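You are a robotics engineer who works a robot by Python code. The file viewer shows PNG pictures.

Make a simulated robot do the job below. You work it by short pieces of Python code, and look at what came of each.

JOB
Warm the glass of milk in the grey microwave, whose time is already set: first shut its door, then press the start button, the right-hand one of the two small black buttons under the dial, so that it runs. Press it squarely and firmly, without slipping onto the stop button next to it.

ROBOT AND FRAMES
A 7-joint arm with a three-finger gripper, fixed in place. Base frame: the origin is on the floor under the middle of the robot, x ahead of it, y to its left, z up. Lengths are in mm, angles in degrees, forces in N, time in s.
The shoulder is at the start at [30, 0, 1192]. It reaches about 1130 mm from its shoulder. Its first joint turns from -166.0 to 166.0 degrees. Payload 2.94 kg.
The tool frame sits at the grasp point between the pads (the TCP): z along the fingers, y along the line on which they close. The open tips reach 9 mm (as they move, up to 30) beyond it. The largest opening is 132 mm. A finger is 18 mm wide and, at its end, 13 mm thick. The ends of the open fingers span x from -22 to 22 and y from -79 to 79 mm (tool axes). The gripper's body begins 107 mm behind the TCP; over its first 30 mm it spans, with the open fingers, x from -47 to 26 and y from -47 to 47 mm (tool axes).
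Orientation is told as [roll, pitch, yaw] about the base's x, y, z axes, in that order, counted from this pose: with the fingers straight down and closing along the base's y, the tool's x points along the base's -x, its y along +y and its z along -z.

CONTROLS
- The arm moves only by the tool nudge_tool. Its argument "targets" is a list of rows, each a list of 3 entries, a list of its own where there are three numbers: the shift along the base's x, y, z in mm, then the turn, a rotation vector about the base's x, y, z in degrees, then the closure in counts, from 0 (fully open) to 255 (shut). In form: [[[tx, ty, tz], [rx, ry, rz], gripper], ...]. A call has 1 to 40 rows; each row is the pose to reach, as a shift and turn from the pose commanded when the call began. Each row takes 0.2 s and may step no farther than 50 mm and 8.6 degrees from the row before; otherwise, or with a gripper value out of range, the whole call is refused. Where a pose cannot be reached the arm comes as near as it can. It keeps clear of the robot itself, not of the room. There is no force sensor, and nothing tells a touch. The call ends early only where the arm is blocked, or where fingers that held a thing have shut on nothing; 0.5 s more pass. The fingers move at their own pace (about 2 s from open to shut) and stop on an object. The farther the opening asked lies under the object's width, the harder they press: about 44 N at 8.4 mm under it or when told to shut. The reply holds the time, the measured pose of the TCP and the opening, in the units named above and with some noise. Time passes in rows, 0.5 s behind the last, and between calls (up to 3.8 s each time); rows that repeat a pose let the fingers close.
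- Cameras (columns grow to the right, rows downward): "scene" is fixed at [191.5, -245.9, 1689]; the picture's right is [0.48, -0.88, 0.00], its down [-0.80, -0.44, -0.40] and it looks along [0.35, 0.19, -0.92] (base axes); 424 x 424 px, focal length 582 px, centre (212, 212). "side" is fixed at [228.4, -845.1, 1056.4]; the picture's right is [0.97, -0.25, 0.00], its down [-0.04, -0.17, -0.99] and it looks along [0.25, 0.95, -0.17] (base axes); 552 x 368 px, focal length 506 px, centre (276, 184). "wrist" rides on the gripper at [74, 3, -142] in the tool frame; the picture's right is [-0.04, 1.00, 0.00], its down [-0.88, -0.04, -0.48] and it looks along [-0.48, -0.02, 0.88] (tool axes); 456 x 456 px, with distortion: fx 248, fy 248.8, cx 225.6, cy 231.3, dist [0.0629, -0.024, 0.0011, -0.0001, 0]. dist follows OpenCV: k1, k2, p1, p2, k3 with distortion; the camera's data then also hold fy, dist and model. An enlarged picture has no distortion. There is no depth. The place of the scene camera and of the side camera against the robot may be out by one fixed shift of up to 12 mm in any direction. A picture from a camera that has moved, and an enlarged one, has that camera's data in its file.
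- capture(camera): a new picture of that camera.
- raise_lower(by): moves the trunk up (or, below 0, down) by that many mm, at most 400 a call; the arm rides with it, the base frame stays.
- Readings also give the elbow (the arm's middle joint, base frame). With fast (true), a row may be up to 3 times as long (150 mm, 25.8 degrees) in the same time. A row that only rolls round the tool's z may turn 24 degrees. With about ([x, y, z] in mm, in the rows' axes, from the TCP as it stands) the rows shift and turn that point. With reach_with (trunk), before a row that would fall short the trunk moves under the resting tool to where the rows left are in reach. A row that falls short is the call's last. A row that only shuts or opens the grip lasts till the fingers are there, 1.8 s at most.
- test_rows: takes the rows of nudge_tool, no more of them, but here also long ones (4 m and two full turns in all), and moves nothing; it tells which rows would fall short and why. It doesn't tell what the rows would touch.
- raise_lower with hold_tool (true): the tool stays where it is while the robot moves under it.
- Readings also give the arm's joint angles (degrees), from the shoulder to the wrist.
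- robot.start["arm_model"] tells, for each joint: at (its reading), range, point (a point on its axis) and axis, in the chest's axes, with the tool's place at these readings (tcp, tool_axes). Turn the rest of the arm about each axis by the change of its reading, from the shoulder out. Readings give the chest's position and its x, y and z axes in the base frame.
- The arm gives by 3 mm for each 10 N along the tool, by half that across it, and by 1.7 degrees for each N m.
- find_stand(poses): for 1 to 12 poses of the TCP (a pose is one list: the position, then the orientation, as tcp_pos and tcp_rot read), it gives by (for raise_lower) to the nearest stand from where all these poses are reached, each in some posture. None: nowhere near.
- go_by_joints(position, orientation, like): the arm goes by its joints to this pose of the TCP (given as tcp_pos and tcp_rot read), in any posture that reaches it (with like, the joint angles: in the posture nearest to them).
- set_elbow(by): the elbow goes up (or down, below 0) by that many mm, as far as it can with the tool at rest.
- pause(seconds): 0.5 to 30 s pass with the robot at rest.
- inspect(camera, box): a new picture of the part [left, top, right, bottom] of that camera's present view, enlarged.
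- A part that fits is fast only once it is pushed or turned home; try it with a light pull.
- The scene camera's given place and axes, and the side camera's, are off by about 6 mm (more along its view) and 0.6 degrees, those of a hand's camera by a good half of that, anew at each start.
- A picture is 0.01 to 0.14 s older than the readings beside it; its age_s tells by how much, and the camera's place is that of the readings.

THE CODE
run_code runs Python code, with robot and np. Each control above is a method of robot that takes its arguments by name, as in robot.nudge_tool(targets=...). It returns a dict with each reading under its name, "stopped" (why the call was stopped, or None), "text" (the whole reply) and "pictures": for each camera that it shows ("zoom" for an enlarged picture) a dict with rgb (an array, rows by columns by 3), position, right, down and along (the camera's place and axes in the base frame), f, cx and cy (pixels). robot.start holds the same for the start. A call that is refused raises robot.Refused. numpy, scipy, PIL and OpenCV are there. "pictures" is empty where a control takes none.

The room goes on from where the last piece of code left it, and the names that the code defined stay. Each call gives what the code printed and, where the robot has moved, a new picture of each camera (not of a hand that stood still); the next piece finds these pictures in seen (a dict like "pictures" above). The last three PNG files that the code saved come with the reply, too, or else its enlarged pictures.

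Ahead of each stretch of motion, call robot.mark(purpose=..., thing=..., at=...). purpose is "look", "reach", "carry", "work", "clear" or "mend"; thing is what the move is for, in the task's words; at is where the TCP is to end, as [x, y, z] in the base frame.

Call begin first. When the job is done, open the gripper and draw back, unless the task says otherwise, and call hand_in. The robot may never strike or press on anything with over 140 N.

Request:
begin()

```text
The code runs in /workdir/runs/start0.
time_s: 0.0
tcp_pos: [646.1, -210.7, 1072.6]
tcp_rot: [0.0, 0.1, 0.1]
finger_gap: 131.8
joint angles: [19.0, 23.8, 19.2, 79.3, 0.1, 57.4, -19.1]
elbow: [288.6, -88.0, 1532.5]
trunk travel left (down, up): [-255.0, 285.0]
chest position: [6.6, -0.4, 1191.0]
chest axes: [[1.0, -0.0002, -0.0052], [0.0002, 1.0, 0.0007], [0.0052, -0.0007, 1.0]]
at 0 s; pictures: scene, wrist, side
```

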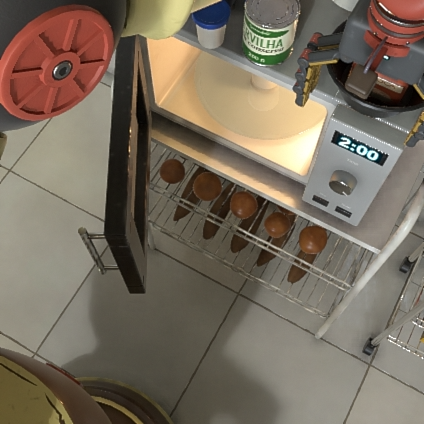

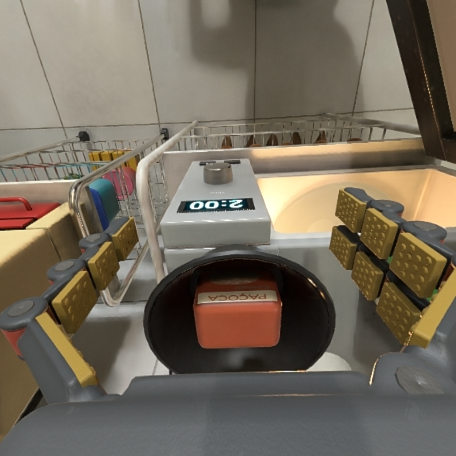

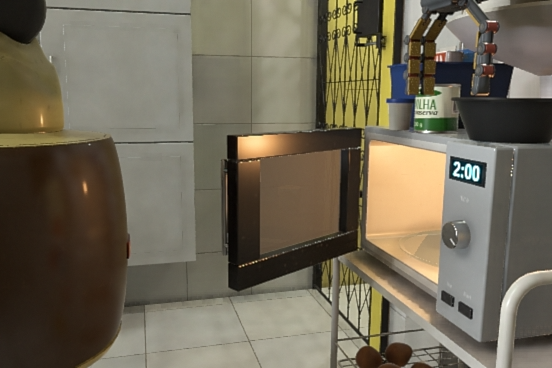

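```python
from PIL import Image
import json
print({k:v for k,v in robot.start.items() if k not in ('pictures','text')})
for k,p in robot.start['pictures'].items():
    print(k,{a:b for a,b in p.items() if a!='rgb'})
Z={}
def zoom(name,cam,box):
    r=robot.inspect(camera=cam,box=box)
    p=r['pictures']['zoom']; Z[name]=p
    Image.fromarray(p['rgb']).save(name+'.png')
    print(name,p['rgb'].shape,{a:b for a,b in p.items() if a!='rgb'})
    return p
zoom('s_full','scene',[0,0,424,424])
zoom('d_full','side',[200,60,552,368])
zoom('w_full','wrist',[0,0,456,456])
```

```text
{'stopped': None, 'time_s': 0.0, 'tcp_pos': [646.1, -210.7, 1072.6], 'tcp_rot': [0.0, 0.1, 0.1], 'finger_gap': 131.8, 'joint angles': [19.0, 23.8, 19.2, 79.3, 0.1, 57.4, -19.1], 'elbow': [288.6, -88.0, 1532.5], 'trunk travel left (down, up)': [-255.0, 285.0], 'chest position': [6.6, -0.4, 1191.0], 'chest axes': [[1.0, -0.0002, -0.0052], [0.0002, 1.0, 0.0007], [0.0052, -0.0007, 1.0]], 'arm_model': {'at': [19.04, 23.82, 19.2, 79.32, 0.09, 57.43, -19.07], 'range': [[-164.0, 164.0], [-84.0, 118.0], [-26.0, 95.0], [2.0, 147.0], [-164.0, 164.0], [-115.0, 115.0], [-172.0, 172.0]], 'point': [[24.8, 0.7, -176.8], [23.8, 0.8, 1.2], [108.1, -28.5, 206.2], [280.4, -88.1, 342.3], [407.1, -131.8, 307.4], [632.0, -209.2, 158.4], [632.7, -209.3, 88.4]], 'axis': [[0.0052, -0.0007, -1.0], [0.3262, 0.9453, 0.0011], [0.3262, 0.9453, 0.0011], [0.3262, 0.9453, 0.0011], [0.8014, -0.2759, -0.5307], [0.3269, 0.9451, 0.0023], [0.0093, -0.0008, -1.0]], 'slides': [False, False, False, False, False, False, False], 'tcp': [634.5, -209.4, -109.5], 'tool_axes': [[-1.0, 0.0002, -0.0093], [0.0002, 1.0, -0.0007], [0.0093, -0.0008, -1.0]]}}
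scene {'position': array([ 191.5, -245.9, 1689. ]), 'right': array([ 0.4811, -0.8767,  0.    ]), 'down': array([-0.8042, -0.4414, -0.398 ]), 'along': array([ 0.3489,  0.1915, -0.9174]), 'f': 582.5, 'cx': 212.0, 'cy': 212.0, 'age_s': 0.096}
wrist {'position': array([ 574.3, -208.3, 1215.2]), 'right': array([4.170e-02, 9.991e-01, 9.000e-04]), 'down': array([ 0.8793, -0.0372,  0.4748]), 'along': array([ 0.4745, -0.019 , -0.8801]), 'f': 248.0, 'cx': 225.6, 'cy': 231.3, 'fy': 248.8, 'dist': array([ 0.0629, -0.024 ,  0.0011, -0.0001,  0.    ]), 'model': 'radial', 'age_s': 0.025}
side {'position': array([ 228.4, -845.1, 1056.4]), 'right': array([ 0.9676, -0.2525,  0.    ]), 'down': array([-0.0433, -0.166 , -0.9852]), 'along': array([ 0.2488,  0.9532, -0.1715]), 'f': 505.5, 'cx': 276.0, 'cy': 184.0, 'age_s': 0.099}
s_full (424, 424, 3) {'position': array([ 191.5, -245.9, 1689. ]), 'right': array([ 0.4811, -0.8767,  0.    ]), 'down': array([-0.8042, -0.4414, -0.398 ]), 'along': array([ 0.3489,  0.1915, -0.9174]), 'f': 582.5, 'cx': 212.0, 'cy': 212.0, 'age_s': 0.096}
d_full (368, 552, 3) {'position': array([ 228.4, -845.1, 1056.4]), 'right': array([ 0.9676, -0.2525,  0.    ]), 'down': array([-0.0433, -0.166 , -0.9852]), 'along': array([ 0.2488,  0.9532, -0.1715]), 'f': 604.0, 'cx': 222.2, 'cy': 148.2, 'age_s': 0.099}
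w_full (456, 456, 3) {'position': array([ 574.3, -208.3, 1215.2]), 'right': array([4.170e-02, 9.991e-01, 9.000e-04]), 'down': array([ 0.8793, -0.0372,  0.4748]), 'along': array([ 0.4745, -0.019 , -0.8801]), 'f': 256.7, 'cx': 225.6, 'cy': 231.5, 'age_s': 0.025}
at 0 s; pictures: s_full.png, d_full.png, w_full.png
```

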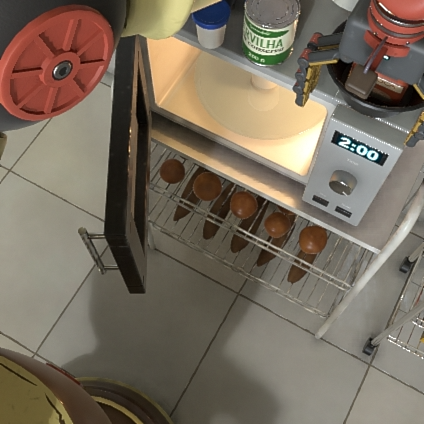

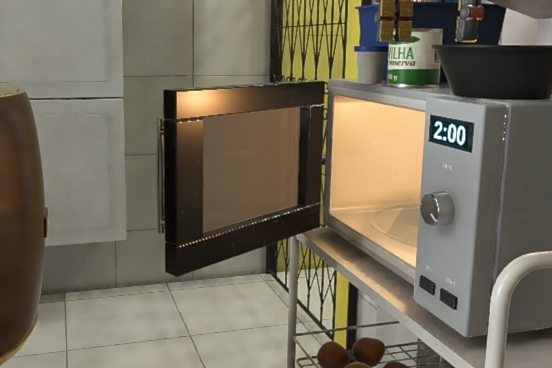

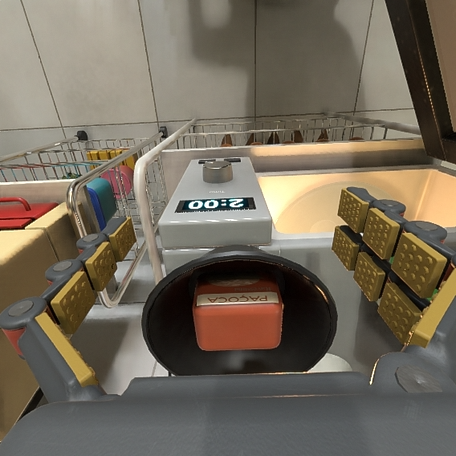

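```python
def zoom(name,cam,box,sc=2):
    r=robot.inspect(camera=cam,box=box)
    p=r['pictures']['zoom']; p['sc']=sc; Z[name]=p
    im=Image.fromarray(p['rgb']); im=im.resize((im.width*sc,im.height*sc),Image.LANCZOS); im.save(name+'.png')
    print(name,p['rgb'].shape,{a:b for a,b in p.items() if a in('f','cx','cy')})
    return p
zoom('s_pan','scene',[290,110,410,230])
zoom('d_pan','side',[400,210,540,350])
zoom('s_in','scene',[180,30,310,160])
```

```text
s_pan (424, 424, 3) {'f': 2058.0, 'cx': -275.6, 'cy': 360.4}
d_pan (368, 552, 3) {'f': 1328.8, 'cx': -173.5, 'cy': -68.3}
s_in (424, 424, 3) {'f': 1899.7, 'cx': 104.4, 'cy': 593.6}
at 0 s; pictures: s_pan.png, d_pan.png, s_in.png
```

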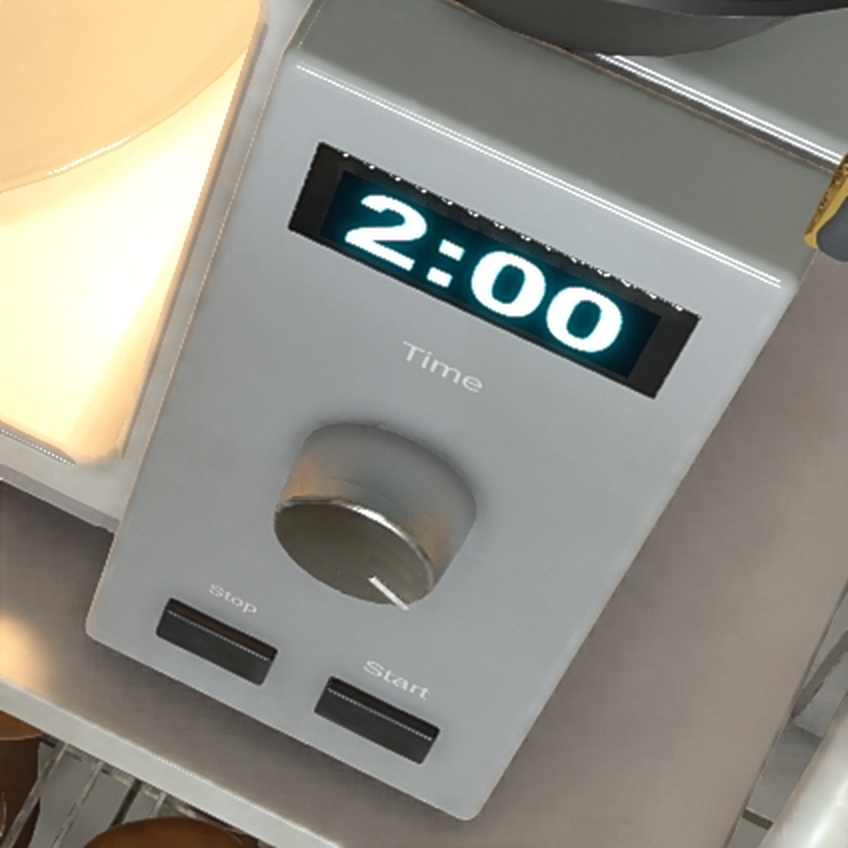

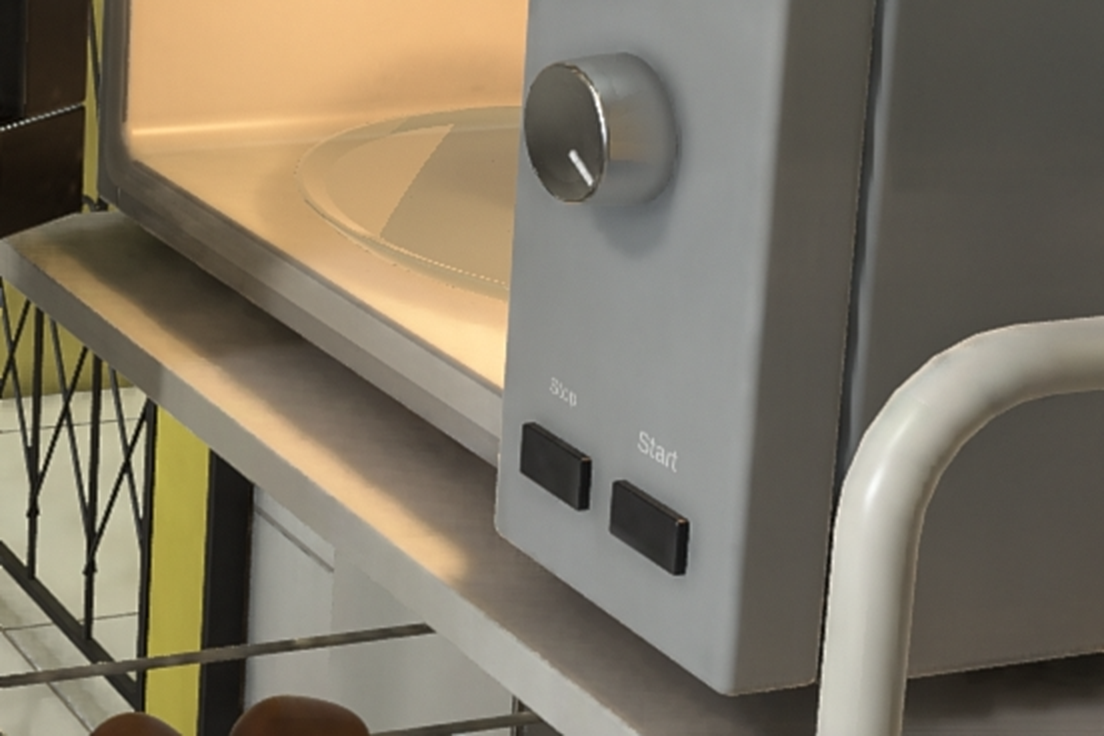

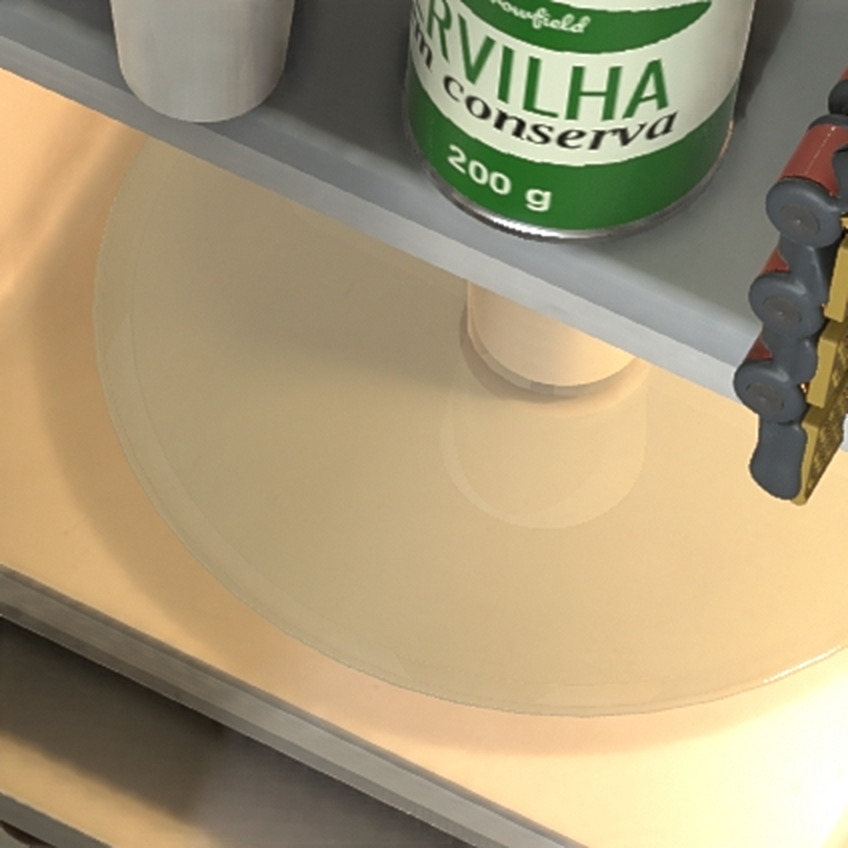

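```python
zoom('w_pan','wrist',[150,140,280,270])
zoom('d_door','side',[205,115,385,305])
zoom('s_door','scene',[55,185,175,305])
```

```text
w_pan (456, 456, 3) {'f': 874.1, 'cx': 264.8, 'cy': 319.4}
d_door (368, 552, 3) {'f': 979.1, 'cx': 239.2, 'cy': 133.6}
s_door (424, 424, 3) {'f': 2058.0, 'cx': 554.7, 'cy': 95.4}
at 0 s; pictures: w_pan.png, d_door.png, s_door.png
```

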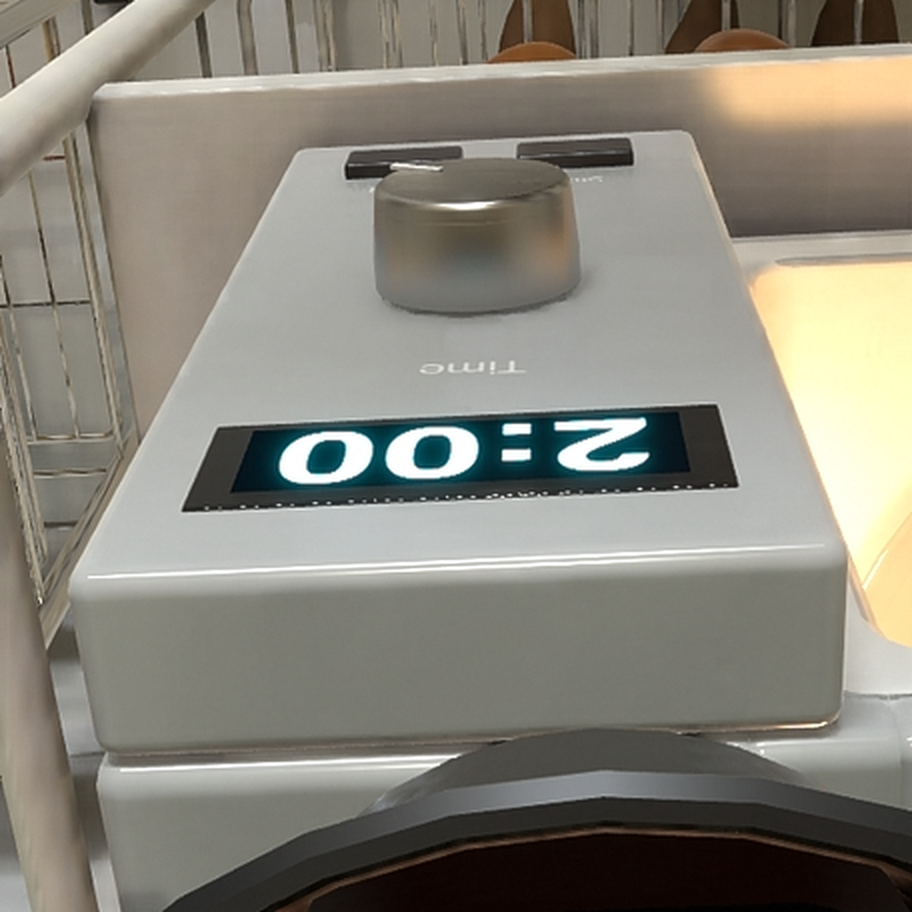

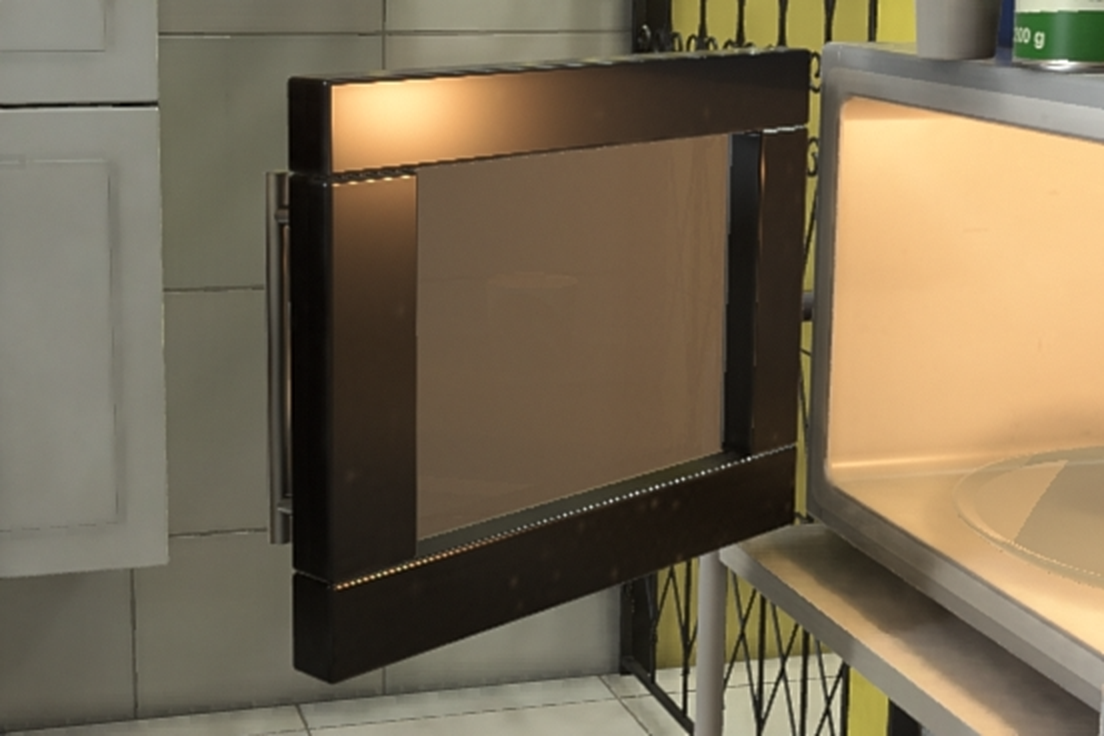

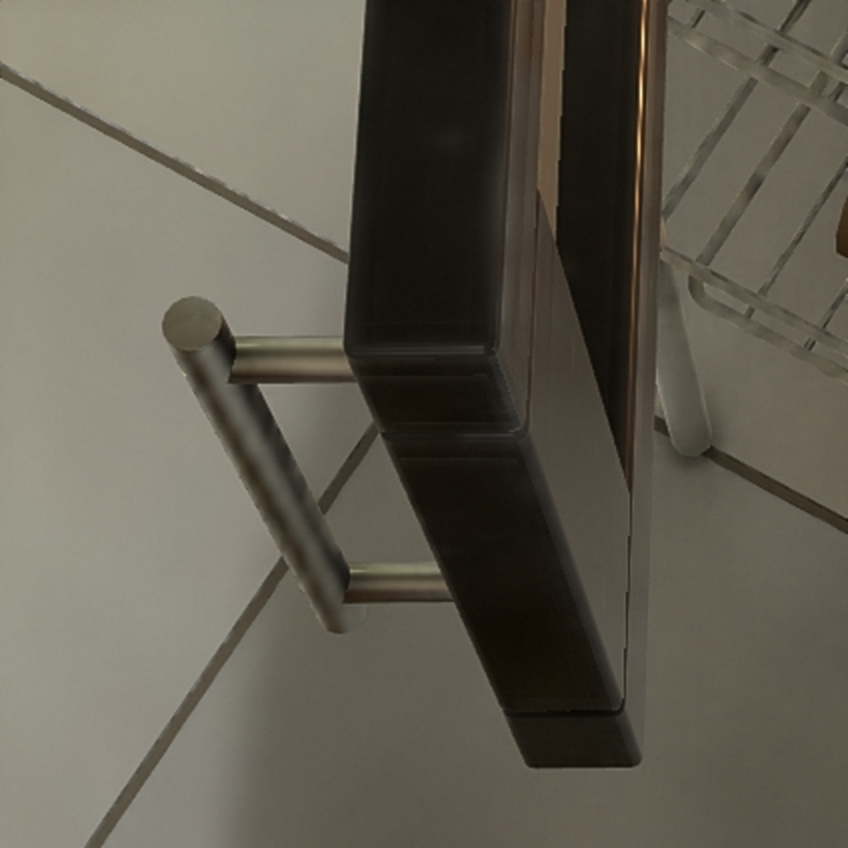

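```python
zoom('s_hinge','scene',[85,20,225,160])
zoom('d_top','side',[400,100,540,240])
zoom('w_door','wrist',[256,0,456,200])
```

```text
s_hinge (424, 424, 3) {'f': 1764.0, 'cx': 384.6, 'cy': 581.5}
d_top (368, 552, 3) {'f': 1328.8, 'cx': -173.5, 'cy': 220.8}
w_door (456, 456, 3) {'f': 585.3, 'cx': -69.5, 'cy': 527.1}
at 0 s; pictures: s_hinge.png, d_top.png, w_door.png
```

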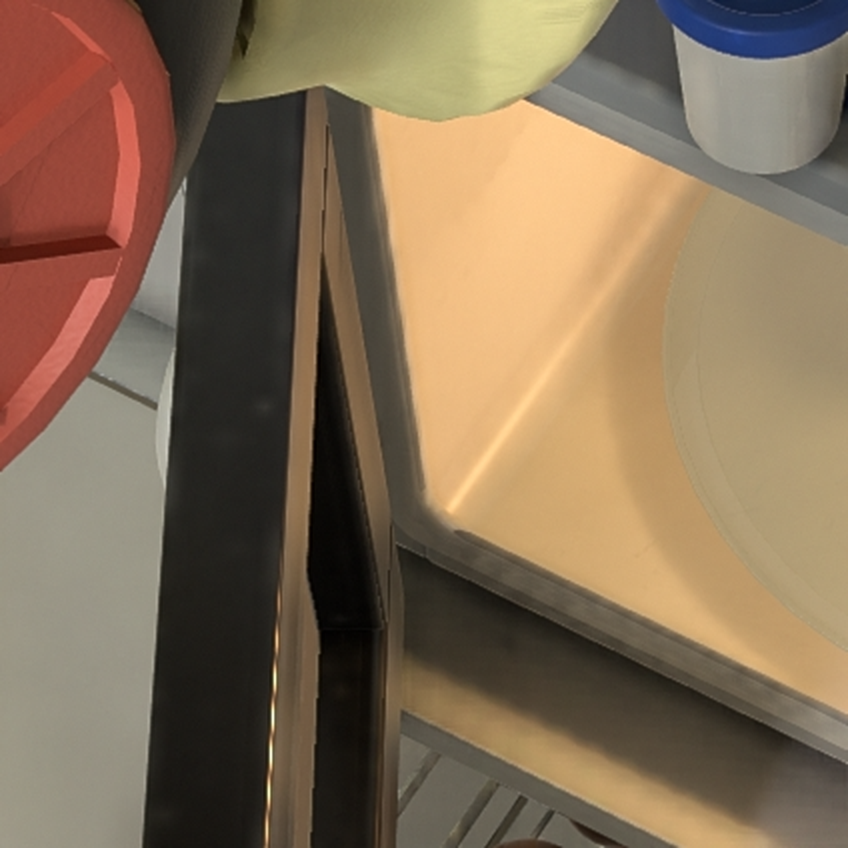

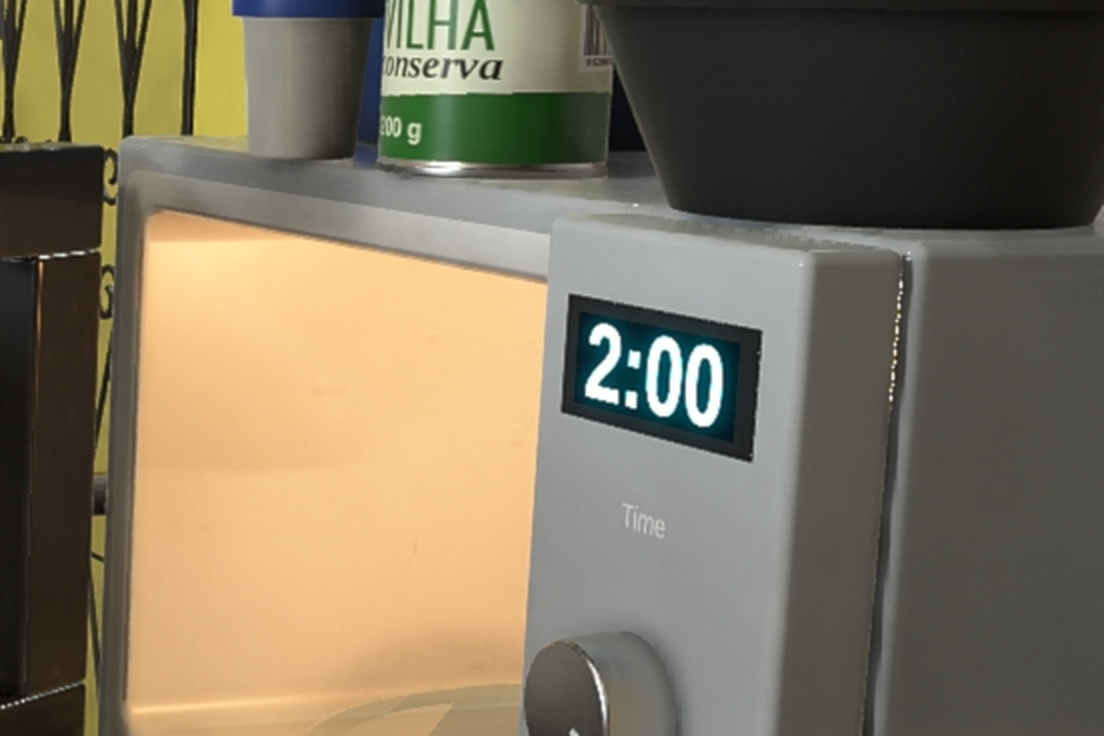

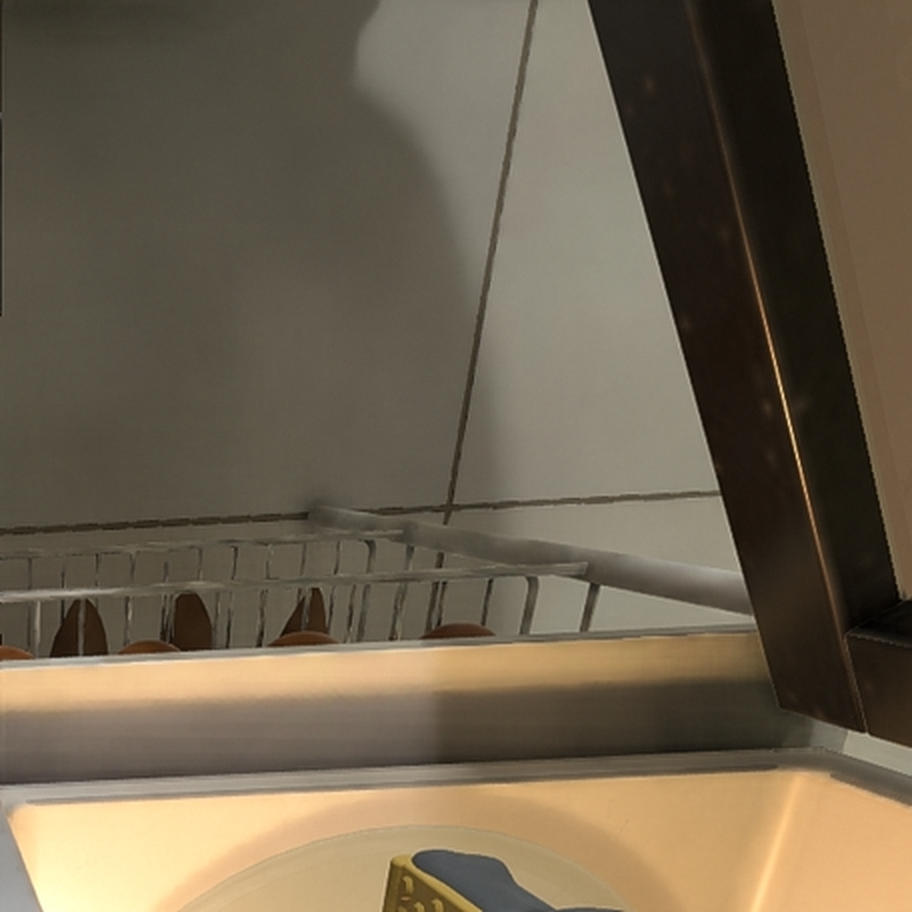

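```python
np.set_printoptions(precision=1,suppress=True)
def ray(name,u,v):
    p=Z[name]; s=p.get('sc',1)
    d=p['along']+p['right']*((u/s-p['cx'])/p['f'])+p['down']*((v/s-p['cy'])/p['f'])
    return np.array(p['position'],float),d/np.linalg.norm(d)
def tri(*obs):
    A=np.zeros((3,3));b=np.zeros(3);R=[ray(*o) for o in obs]
    for o,d in R:
        M=np.eye(3)-np.outer(d,d);A+=M;b+=M@o
    x=np.linalg.solve(A,b)
    return x,[round(float(np.linalg.norm(np.cross(x-o,d))),1) for o,d in R]
def proj(name,X):
    p=Z[name];s=p.get('sc',1);d=np.array(X)-p['position']
    z=d@p['along'];return np.array([(d@p['right']/z*p['f']+p['cx'])*s,(d@p['down']/z*p['f']+p['cy'])*s])
def hit(name,u,v,ax,val):
    o,d=ray(name,u,v);return o+d*(val-o[ax])/d[ax]
F={
'dispTL':[('s_pan',320,143),('d_top',570,294),('w_pan',738,487)],
'dispTR':[('s_pan',699,315),('d_top',761,331),('w_pan',183,511)],
'dispBL':[('s_pan',288,229),('d_top',561,411),('w_pan',718,404)],
'dispBR':[('s_pan',654,398),('d_top',751,461),('w_pan',217,427)],
'startTL':[('s_pan',326,689),('d_pan',613,483),('w_pan',463,159)],
'startTR':[('s_pan',433,739),('d_pan',678,521),('w_pan',345,165)],
'startBR':[('s_pan',421,764),('d_pan',674,576),('w_pan',347,151)],
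'startBL':[('s_pan',315,712),('d_pan',610,531),('w_pan',461,146)],
'stopTL':[('s_pan',165,611),('d_pan',523,425),('w_pan',634,151)],
'stopTR':[('s_pan',271,660),('d_pan',581,460),('w_pan',518,157)],
'stopBR':[('s_pan',261,686),('d_pan',578,511),('w_pan',518,143)],
'stopBL':[('s_pan',156,634),('d_pan',520,470),('w_pan',631,138)],
'panBR':[('s_pan',472,822),('d_pan',728,696),('w_pan',297,149)],
'panBL':[('s_pan',85,635),('d_pan',495,530),('w_pan',690,130)],
'panTR':[('s_pan',795,295),('d_top',806,256),('w_pan',72,581)],
'panTL':[('s_pan',287,60),('d_top',553,220),('w_pan',846,546)],
'doorTopIn':[('s_door',498,353),('d_door',330,80)],
'doorTopOut':[('s_door',345,355),('d_door',288,78)],
'doorBotIn':[('s_door',642,766),('d_door',333,685)],
'doorBotOut':[('s_door',528,768),('d_door',294,668)],
'handleTop':[('s_door',192,322),('d_door',277,172)],
'handleBot':[('s_door',343,615),('d_door',281,542)],
'hingeInBot':[('s_hinge',402,575),('d_door',794,522),('w_door',780,707)],
}
P={}
for k,o in F.items():
    P[k]=tri(*o)[0]
    print(k,*tri(*o), *( [tri(o[0],o[1])[0],tri(o[1],o[2])[0]] if len(o)==3 else []))
```

```text
dispTL [ 672.8 -184.2  967.5] [9.0, 2.3, 9.6] [ 664.7 -189.8  968.3] [ 678.5 -178.7  968.4]
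dispTR [ 673.2 -267.9  967.1] [8.9, 2.7, 9.5] [ 664.7 -272.4  968.3] [ 678.3 -263.3  969.2]
dispBL [ 672.4 -184.   933.4] [9.1, 2.5, 9.6] [ 664.  -189.8  935. ] [ 678.  -178.5  934.2]
dispBR [ 672.8 -268.1  933.1] [9.1, 2.8, 9.6] [ 663.9 -272.9  935. ] [ 678.1 -263.5  935. ]
startTL [ 669.4 -232.5  754.8] [10.5, 3.4, 10.6] [ 658.9 -238.7  760.3] [ 675.5 -227.2  755.2]
startTR [ 669.2 -262.1  756.1] [10.3, 3.5, 10.5] [ 658.9 -267.3  761.3] [ 675.2 -257.6  756.9]
startBR [ 669.1 -262.7  740.6] [10.0, 3.6, 10.5] [ 658.8 -267.6  745.9] [ 674.8 -258.4  741.4]
startBL [ 669.2 -233.   740.7] [10.3, 3.5, 10.4] [ 658.9 -238.7  746.2] [ 675.1 -228.1  741.2]
stopTL [ 669.2 -188.3  755.1] [10.3, 3.4, 10.6] [ 659.  -194.8  760.3] [ 675.2 -182.8  755.1]
stopTR [ 669.2 -217.7  755.8] [10.1, 3.5, 10.4] [ 659.1 -223.5  761. ] [ 675.1 -212.8  756.3]
stopBR [ 669.1 -217.9  740.4] [10.2, 3.5, 10.4] [ 658.9 -223.8  745.9] [ 675.  -212.9  740.7]
stopBL [ 669.1 -188.2  741. ] [10.2, 3.4, 10.4] [ 659.  -194.7  746.4] [ 675.  -182.8  740.9]
panBR [ 674.2 -280.6  713.6] [10.7, 3.4, 10.4] [ 663.5 -286.1  720. ] [ 680.4 -275.9  714.1]
panBL [ 673.5 -170.5  713.9] [10.4, 3.4, 10.6] [ 663.1 -177.2  719.7] [ 679.6 -164.8  713.5]
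panTR [ 674.1 -281.3  987.3] [9.8, 2.6, 10.2] [ 664.8 -286.6  988.5] [ 679.8 -275.9  989.8]
panTL [ 673.8 -171.7  987.8] [9.0, 2.0, 9.6] [ 666.1 -177.7  988.1] [ 679.8 -165.6  988.5]
doorTopIn [376.9 -18.5 991.4] [1.7, 1.7]
doorTopOut [363.1   5.9 990.8] [1.4, 1.4]
doorBotIn [374.8 -17.3 718.8] [1.9, 1.9]
doorBotOut [360.9   6.5 719.2] [1.9, 1.9]
handleTop [365.3  52.8 943.9] [0.7, 0.7]
handleBot [363.1  52.1 765.3] [1.6, 1.6]
hingeInBot [687.9 166.5 716.4] [4.9, 5.9, 7.2] [681.9 160.8 718.7] [692. 178. 711.]
at 0 s; pictures: none, as the robot has not moved
```

```python
zoom('w_f2','wrist',[320,175,430,285])
zoom('w_f1','wrist',[60,200,160,300])
zoom('s_f','scene',[280,30,424,174])
```

```text
w_f2 (456, 456, 3) {'f': 1043.1, 'cx': -385.7, 'cy': 233.5}
w_f1 (456, 456, 3) {'f': 1143.6, 'cx': 750.9, 'cy': 143.0}
s_f (424, 424, 3) {'f': 1715.0, 'cx': -200.2, 'cy': 535.9}
at 0 s; pictures: w_f2.png, w_f1.png, s_f.png
```

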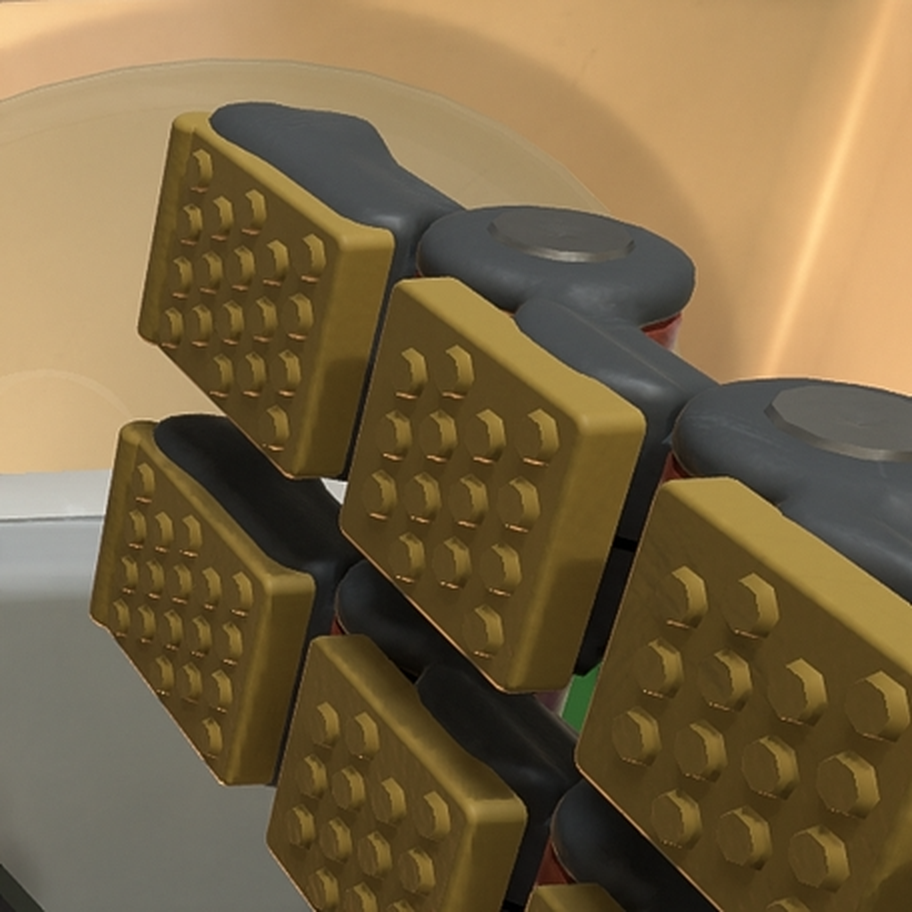

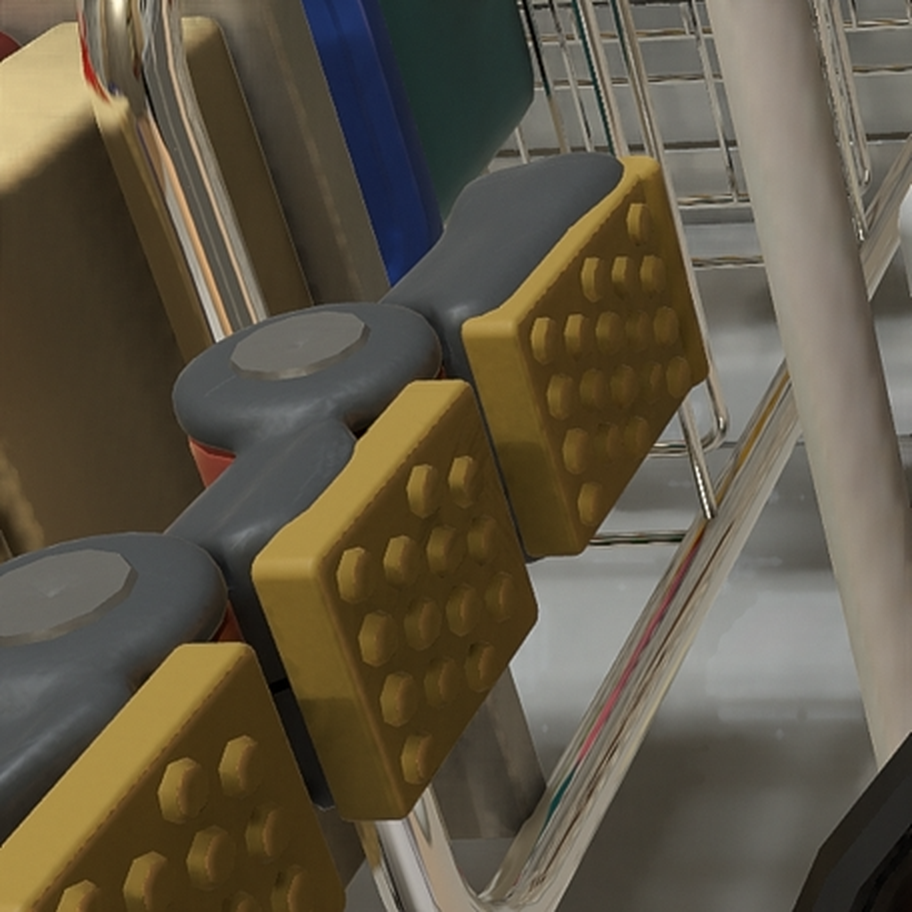

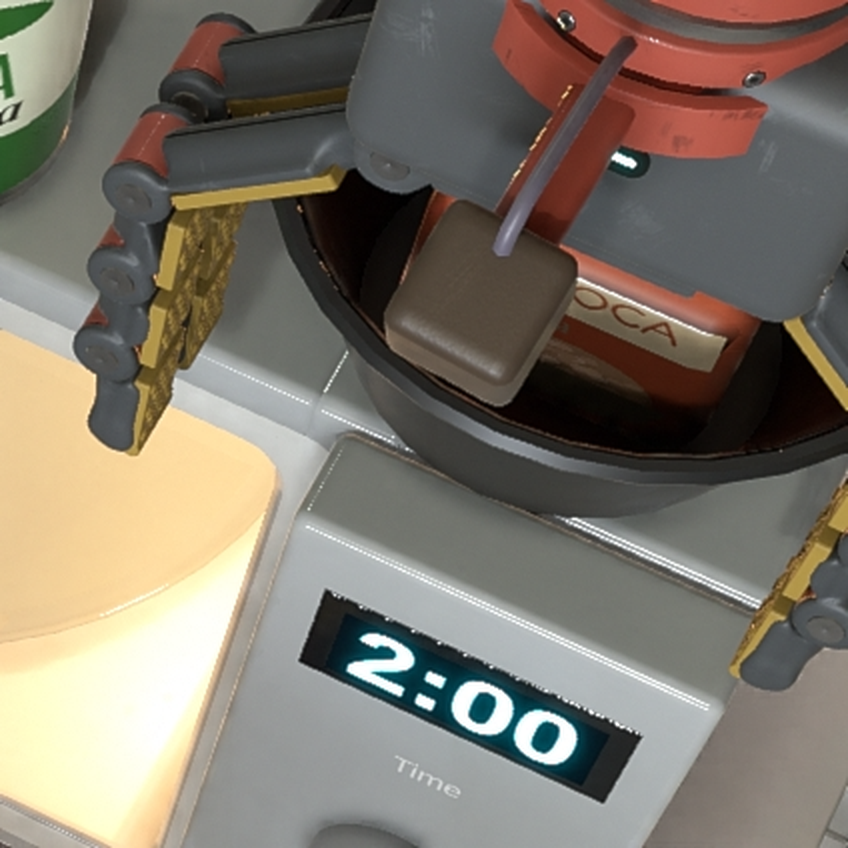

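```python
zoom('d_f','side',[385,10,520,100])
zoom('d_hinge','side',[320,110,410,170])
```

```text
d_f (368, 552, 3) {'f': 2067.1, 'cx': -445.7, 'cy': 711.5}
d_hinge (368, 552, 3) {'f': 3100.6, 'cx': -269.9, 'cy': 453.9}
at 0 s; pictures: d_f.png, d_hinge.png
```

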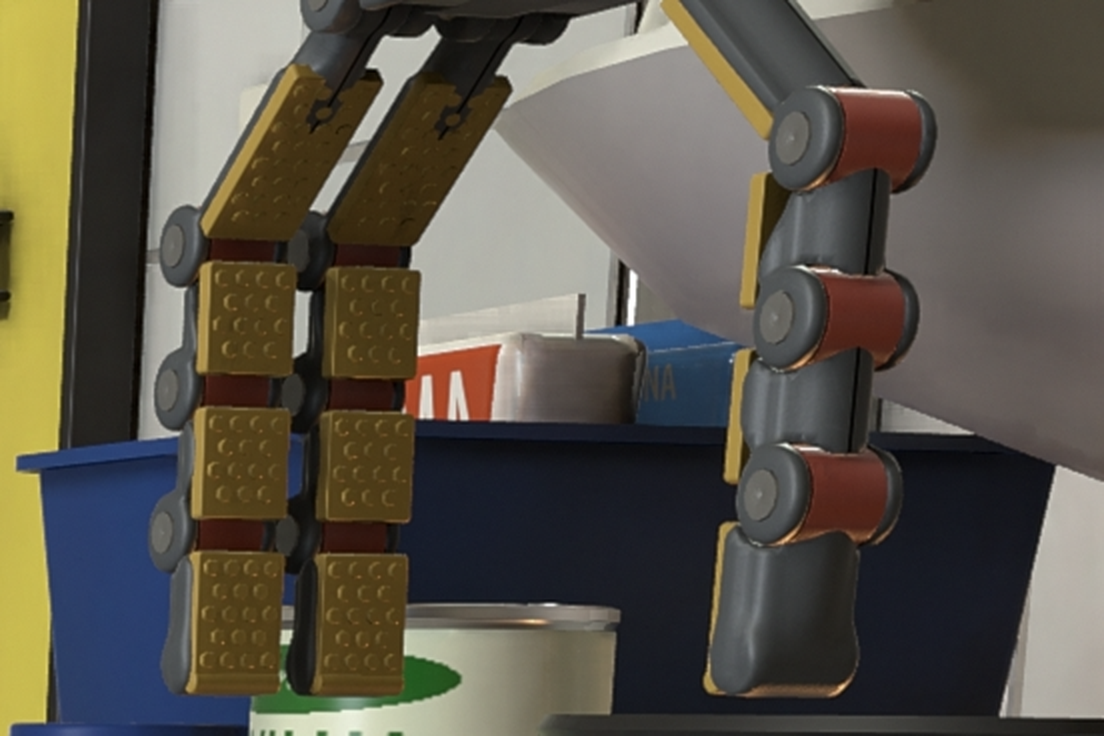

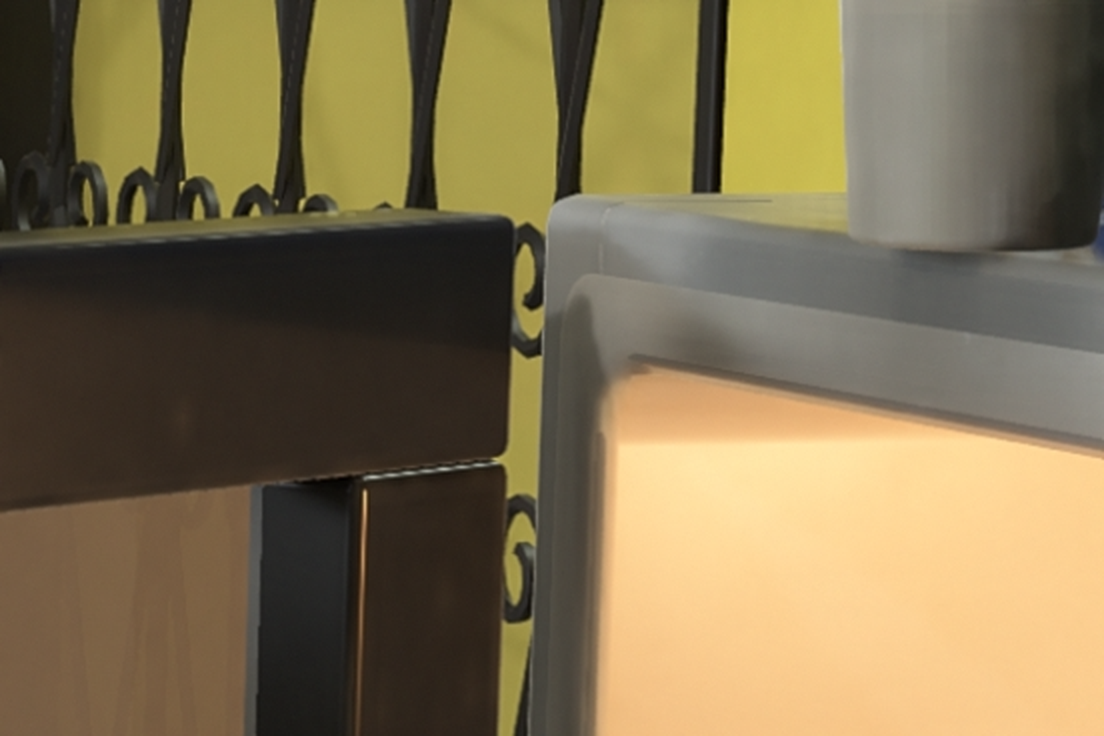

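```python
from scipy.spatial.transform import Rotation as Rot
from scipy.optimize import least_squares
R0=np.diag([-1.,1,-1])
def Rtool(rpy): return Rot.from_euler('xyz',rpy,degrees=True).as_matrix()@R0
T0=(np.array(robot.start['tcp_pos']),Rtool(robot.start['tcp_rot']))
F.update({
'A':[('w_f2',173,117),('s_f',139,453),('d_f',187,696)],
'A2':[('w_f2',138,333),('d_f',279,694)],
'B':[('w_f2',120,427),('d_f',313,697)],
'B2':[('w_f2',90,617),('d_f',402,696)],
'C':[('w_f1',658,159),('s_f',730,673),('d_f',704,692)],
'pA1':[('w_f2',562,229),('s_f',100,354),('d_f',160,534)],
'pA2':[('s_f',114,279),('d_f',166,391)],
'pA3':[('s_f',130,199),('d_f',171,246)],
'pC1':[('w_f1',298,342),('s_f',826,629),('d_f',760,496)],
})
KN={k:(T0[0]+T0[1]@np.array(v,float),1.0) for k,v in {'A':(22,66,9),'A2':(4,66,9),'B':(-4,66,9),'B2':(-22,66,9),'C':(9,-66,9)}.items()}
def cam(name,c):
    p=Z[name];M=np.array([p['right'],p['down'],p['along']]).T
    u,s,vt=np.linalg.svd(M);M=u@vt
    i={'s':0,'d':1,'w':2}[name[0]];e=c[3+6*i:9+6*i]
    pos=p['position']+M@e[:3]+(c[:3] if i<2 else 0)
    return pos,M@Rot.from_rotvec(np.radians(e[3:])).as_matrix()
def cproj(name,X,c,pm=None):
    p=Z[name];s=p.get('sc',1);pos,M=pm or cam(name,c);q=M.T@(np.array(X)-pos)
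    return np.array([q[0]/q[2]*p['f']+p['cx'],q[1]/q[2]*p['f']+p['cy']])*s
sig=np.array([6,6,6]+[3.5,3.5,6,.4,.4,.4]*2+[2,2,3,.25,.25,.25])
VERT=[('doorTopIn','doorBotIn'),('doorTopOut','doorBotOut'),('panTR','panBR'),('panTL','panBL')]
LEV=[('doorTopIn','panTL'),('doorBotIn','panBL'),('dispTL','dispTR'),('dispBL','dispBR'),('doorBotIn','hingeInBot')]
def BA():
    ks=list(F)
    x0=np.concatenate([np.zeros(21)]+[tri(*F[k])[0] if len(F[k])>1 else KN[k][0] for k in ks])
    def res(x):
        c=x[:21];X=dict(zip(ks,x[21:].reshape(-1,3)));r=[c/sig];C={}
        for k in ks:
            for n,u,v in F[k]:
                if n not in C:C[n]=cam(n,c)
                r.append((cproj(n,X[k],c,C[n])-[u,v])/(4 if k.startswith(('pan','hinge','handle')) else 2.5))
            if k in KN:r.append((X[k]-KN[k][0])/KN[k][1])
        for a,b in VERT:r.append((X[a]-X[b])[:2]/1.0)
        for a,b in LEV:r.append((X[a]-X[b])[2:]/1.5)
        return np.concatenate(r)
    s=least_squares(res,x0,loss='soft_l1')
    cov=np.linalg.inv(s.jac.T@s.jac)
    print('cost',s.cost,len(s.fun))
    return s.x[:21],dict(zip(ks,s.x[21:].reshape(-1,3))),dict(zip(ks,np.sqrt(np.diag(cov))[21:].reshape(-1,3)))
c,P,S=BA()
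print(np.round(c,2).tolist())
for k in P:print(k,P[k],S[k], T0[1].T@(P[k]-T0[0]) if k[0] in 'ABC' or k[:2] in('pA','pC') else '')
def cray(name,u,v):
    p=Z[name];s=p.get('sc',1);pos,M=cam(name,c)
    d=M@np.array([(u/s-p['cx'])/p['f'],(v/s-p['cy'])/p['f'],1]);return pos,d/np.linalg.norm(d)
def chit(name,u,v,ax,val):
    o,d=cray(name,u,v);return o+d*(val-o[ax])/d[ax]
zt=P['doorTopIn'][2]
for u,v in[(188,165),(143,845),(305,95),(265,845)]:print(chit('s_hinge',u,v,2,zt))
print(chit('s_door',367,2,2,zt))
```

```text
cost 25.63459742094938 219
[2.48, -1.26, 1.11, 2.44, -0.66, 2.3, 0.46, 0.06, -0.87, -1.23, -0.91, 1.5, 0.19, 0.31, -0.32, -4.56, -3.53, -0.54, 0.33, -0.23, 0.01]
dispTL [ 674.  -187.   974.1] [0.7 0.7 1. ] 
dispTR [ 674.4 -269.6  974.2] [0.8 0.8 1. ] 
dispBL [ 673.5 -186.9  940.6] [0.8 0.7 1.1] 
dispBR [ 674.  -270.   940.7] [0.8 0.9 1.1] 
startTL [ 670.8 -235.7  764.7] [1.1 1.  2.1] 
startTR [ 670.8 -264.8  765.9] [1.1 1.1 2.1] 
startBR [ 670.6 -265.4  750.6] [1.2 1.1 2.2] 
startBL [ 670.6 -236.2  750.8] [1.1 1.  2.2] 
stopTL [ 670.5 -192.1  764.9] [1.1 1.  2.2] 
stopTR [ 670.6 -221.   765.7] [1.1 1.  2.1] 
stopBR [ 670.5 -221.3  750.6] [1.1 1.  2.2] 
stopBL [ 670.4 -192.1  751.1] [1.1 1.  2.3] 
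panBR [ 675.8 -283.   724. ] [1.2 1.2 2.5] 
panBL [ 674.7 -174.6  724.5] [1.1 1.  2.5] 
panTR [ 675.7 -282.6  993.8] [1.  1.  1.3] 
panTL [ 674.7 -174.5  994.5] [0.9 0.8 1.2] 
doorTopIn [383.6 -21.1 995.3] [1.8 1.9 1.4] 
doorTopOut [369.6   2.7 995.2] [1.9 2.  1.4] 
doorBotIn [383.7 -20.8 724.8] [1.9 2.  2.5] 
doorBotOut [369.7   2.7 725.2] [2.  2.1 2.6] 
handleTop [372.2  49.1 948.6] [2.1 2.4 2.3] 
handleBot [371.2  48.  771. ] [2.2 2.6 3. ] 
hingeInBot [688.4 158.2 724.9] [3.  3.2 2.8] 
A [ 624.  -144.6 1063.6] [0.5 0.5 0.6] [21.9 66.1  9.1]
A2 [ 641.7 -144.5 1063.8] [0.5 0.5 0.6] [ 4.3 66.2  8.8]
B [ 650.1 -144.5 1063.5] [0.5 0.5 0.6] [-4.1 66.2  9.1]
B2 [ 668.  -144.3 1063.7] [0.6 0.6 0.6] [-22.1  66.4   8.8]
C [ 637.6 -277.2 1063.6] [0.6 0.8 0.6] [  8.6 -66.5   9. ]
pA1 [ 621.9 -132.8 1093.1] [0.6 0.6 0.7] [ 24.1  78.  -20.5]
pA2 [ 622.5 -131.6 1119.2] [0.8 0.9 0.7] [ 23.6  79.2 -46.5]
pA3 [ 622.  -131.4 1145.2] [0.9 0.9 0.8] [ 24.1  79.4 -72.5]
pC1 [ 636.  -289.3 1092.7] [0.7 0.9 0.7] [ 10.3 -78.6 -20.1]
[628.5 154.5 995.3]
[464.5  58.5 995.3]
[661.1 141.3 995.3]
[478.   34.9 995.3]
[430.9  38.8 995.3]
at 0 s; pictures: none, as the robot has not moved
```

```python
H=np.array([674.,181.,0]);th0=59.6
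def dn(th):
    t=np.radians(th);return np.array([-np.sin(t),-np.cos(t),0]),np.array([-np.cos(t),np.sin(t),0])
cmd=[T0[0].copy(),T0[1].copy()]
def rows(poses,g):
    out=[]
    for i,(p,R) in enumerate(poses):
        out.append([(p-cmd[0]).round(2).tolist(),np.degrees(Rot.from_matrix(R@cmd[1].T).as_rotvec()).round(3).tolist(),int(g[i] if hasattr(g,'__len__') else g)])
    return out
def steps(poses):
    q=[tuple(cmd)]+list(poses)
    return max(np.linalg.norm(a[0]-b[0]) for a,b in zip(q,q[1:])),max(np.degrees(Rot.from_matrix(a[1]@b[1].T).magnitude()) for a,b in zip(q,q[1:]))
def go(poses,g):
    global last
    last=robot.nudge_tool(targets=rows(poses,g));print(last['text'])
    cmd[0],cmd[1]=poses[-1][0].copy(),poses[-1][1].copy()
    return last
def ease(n,a=0.25):
    t=(np.arange(n)+.5)/n;v=np.minimum(1,np.minimum(t,1-t)/a);v=np.sin(v*np.pi/2);return np.cumsum(v)/v.sum()
def bez(ctrl,s):
    t=np.linspace(0,1,400)[:,None,None];Q=np.repeat(np.array(ctrl,float)[None],400,0)
    while Q.shape[1]>1:Q=Q[:,:-1]*(1-t)+Q[:,1:]*t
    Q=Q[:,0];L=np.r_[0,np.cumsum(np.linalg.norm(np.diff(Q,axis=0),axis=1))]
    return np.array([np.interp(s*L[-1],L,Q[:,i]) for i in range(3)]).T
cp=np.array([-21.,6,25]);RP=270;ZP=973;PIT=-48
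def doorpose(th,off=0):
    d,n=dn(th);R=Rtool([0,PIT,-th*0.75])
    return H+RP*d+off*n+[0,0,ZP]-R@cp,R
pre=doorpose(th0,28)
d0,n0=dn(th0)
s=ease(14)
pts=bez([cmd[0],[540,-95,1075],pre[0]+n0*22+[0,0,125],pre[0]],s)
appr=[(p,Rtool([0,PIT*k,-th0*.75*k])) for p,k in zip(pts,s)]
print(steps(appr))
tips=np.array([[x,y,z] for x in(-24,24) for y in(-22,22) for z in(30,0,-40)])
for p,R in appr:
    W=p+tips@R.T;o=(W-H)@n0
    print(p,'off',o.min().round(),o.max().round(),'r',((W-H)@d0).max().round(),'zmin',W[:,2].min().round())
BTN=np.mean([P['start'+k] for k in('TL','TR','BL','BR')],0);print(BTN)
Rb=Rtool([0,-90,0])
test=appr+[doorpose(t) for t in(59.6,50,40,30,20,10,0)]+[(np.array([570,-130,940.]),Rtool([0,-58,0])),(np.array([560,-230,800.]),Rtool([0,-82,0])),(BTN+[-80,0,0],Rb),(BTN+[-20,0,0],Rb)]
print(robot.test_rows(targets=rows(test,255))['text'])
```

```text
(np.float64(38.47156942439665), np.float64(5.705916788613989))
[ 640.3 -204.4 1072.7] off -347.0 -284.0 r 257.0 zmin 1042.0
[ 624.3 -186.5 1073.3] off -324.0 -259.0 r 263.0 zmin 1042.0
[ 601.6 -160.4 1074.3] off -292.0 -223.0 r 272.0 zmin 1042.0
[ 576.7 -131.1 1075.4] off -256.0 -183.0 r 280.0 zmin 1041.0
[ 552.  -101.5 1076. ] off -220.0 -142.0 r 288.0 zmin 1041.0
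[ 527.6  -71.8 1075.8] off -183.0 -102.0 r 295.0 zmin 1039.0
[ 503.4  -41.9 1074.4] off -146.0 -62.0 r 301.0 zmin 1037.0
[ 479.5  -12.  1071.2] off -110.0 -22.0 r 306.0 zmin 1033.0
[ 455.8   17.7 1065.2] off -73.0 17.0 r 310.0 zmin 1027.0
[ 432.9   46.7 1054.5] off -37.0 54.0 r 314.0 zmin 1016.0
[ 412.4   72.5 1035.1] off -4.0 88.0 r 317.0 zmin 997.0
[ 400.7   86.8 1006.4] off 14.0 107.0 r 318.0 zmin 968.0
[399.   88.2 982.6] off 16.0 109.0 r 318.0 zmin 945.0
[399.5  87.2 974.1] off 15.0 108.0 r 317.0 zmin 936.0
[ 670.7 -250.5  758. ]
would fall short: row 20, 21, 22, 23, 24, 25 (row 20: joint 3, 5 at its end (1 is at the shoulder); short by 12.0 mm and 3.0 degrees; another posture of the arm reaches the last pose; with reach_with the robot looks for a place from which the rows are in reach)
at 0 s; pictures: scene, wrist, side
```

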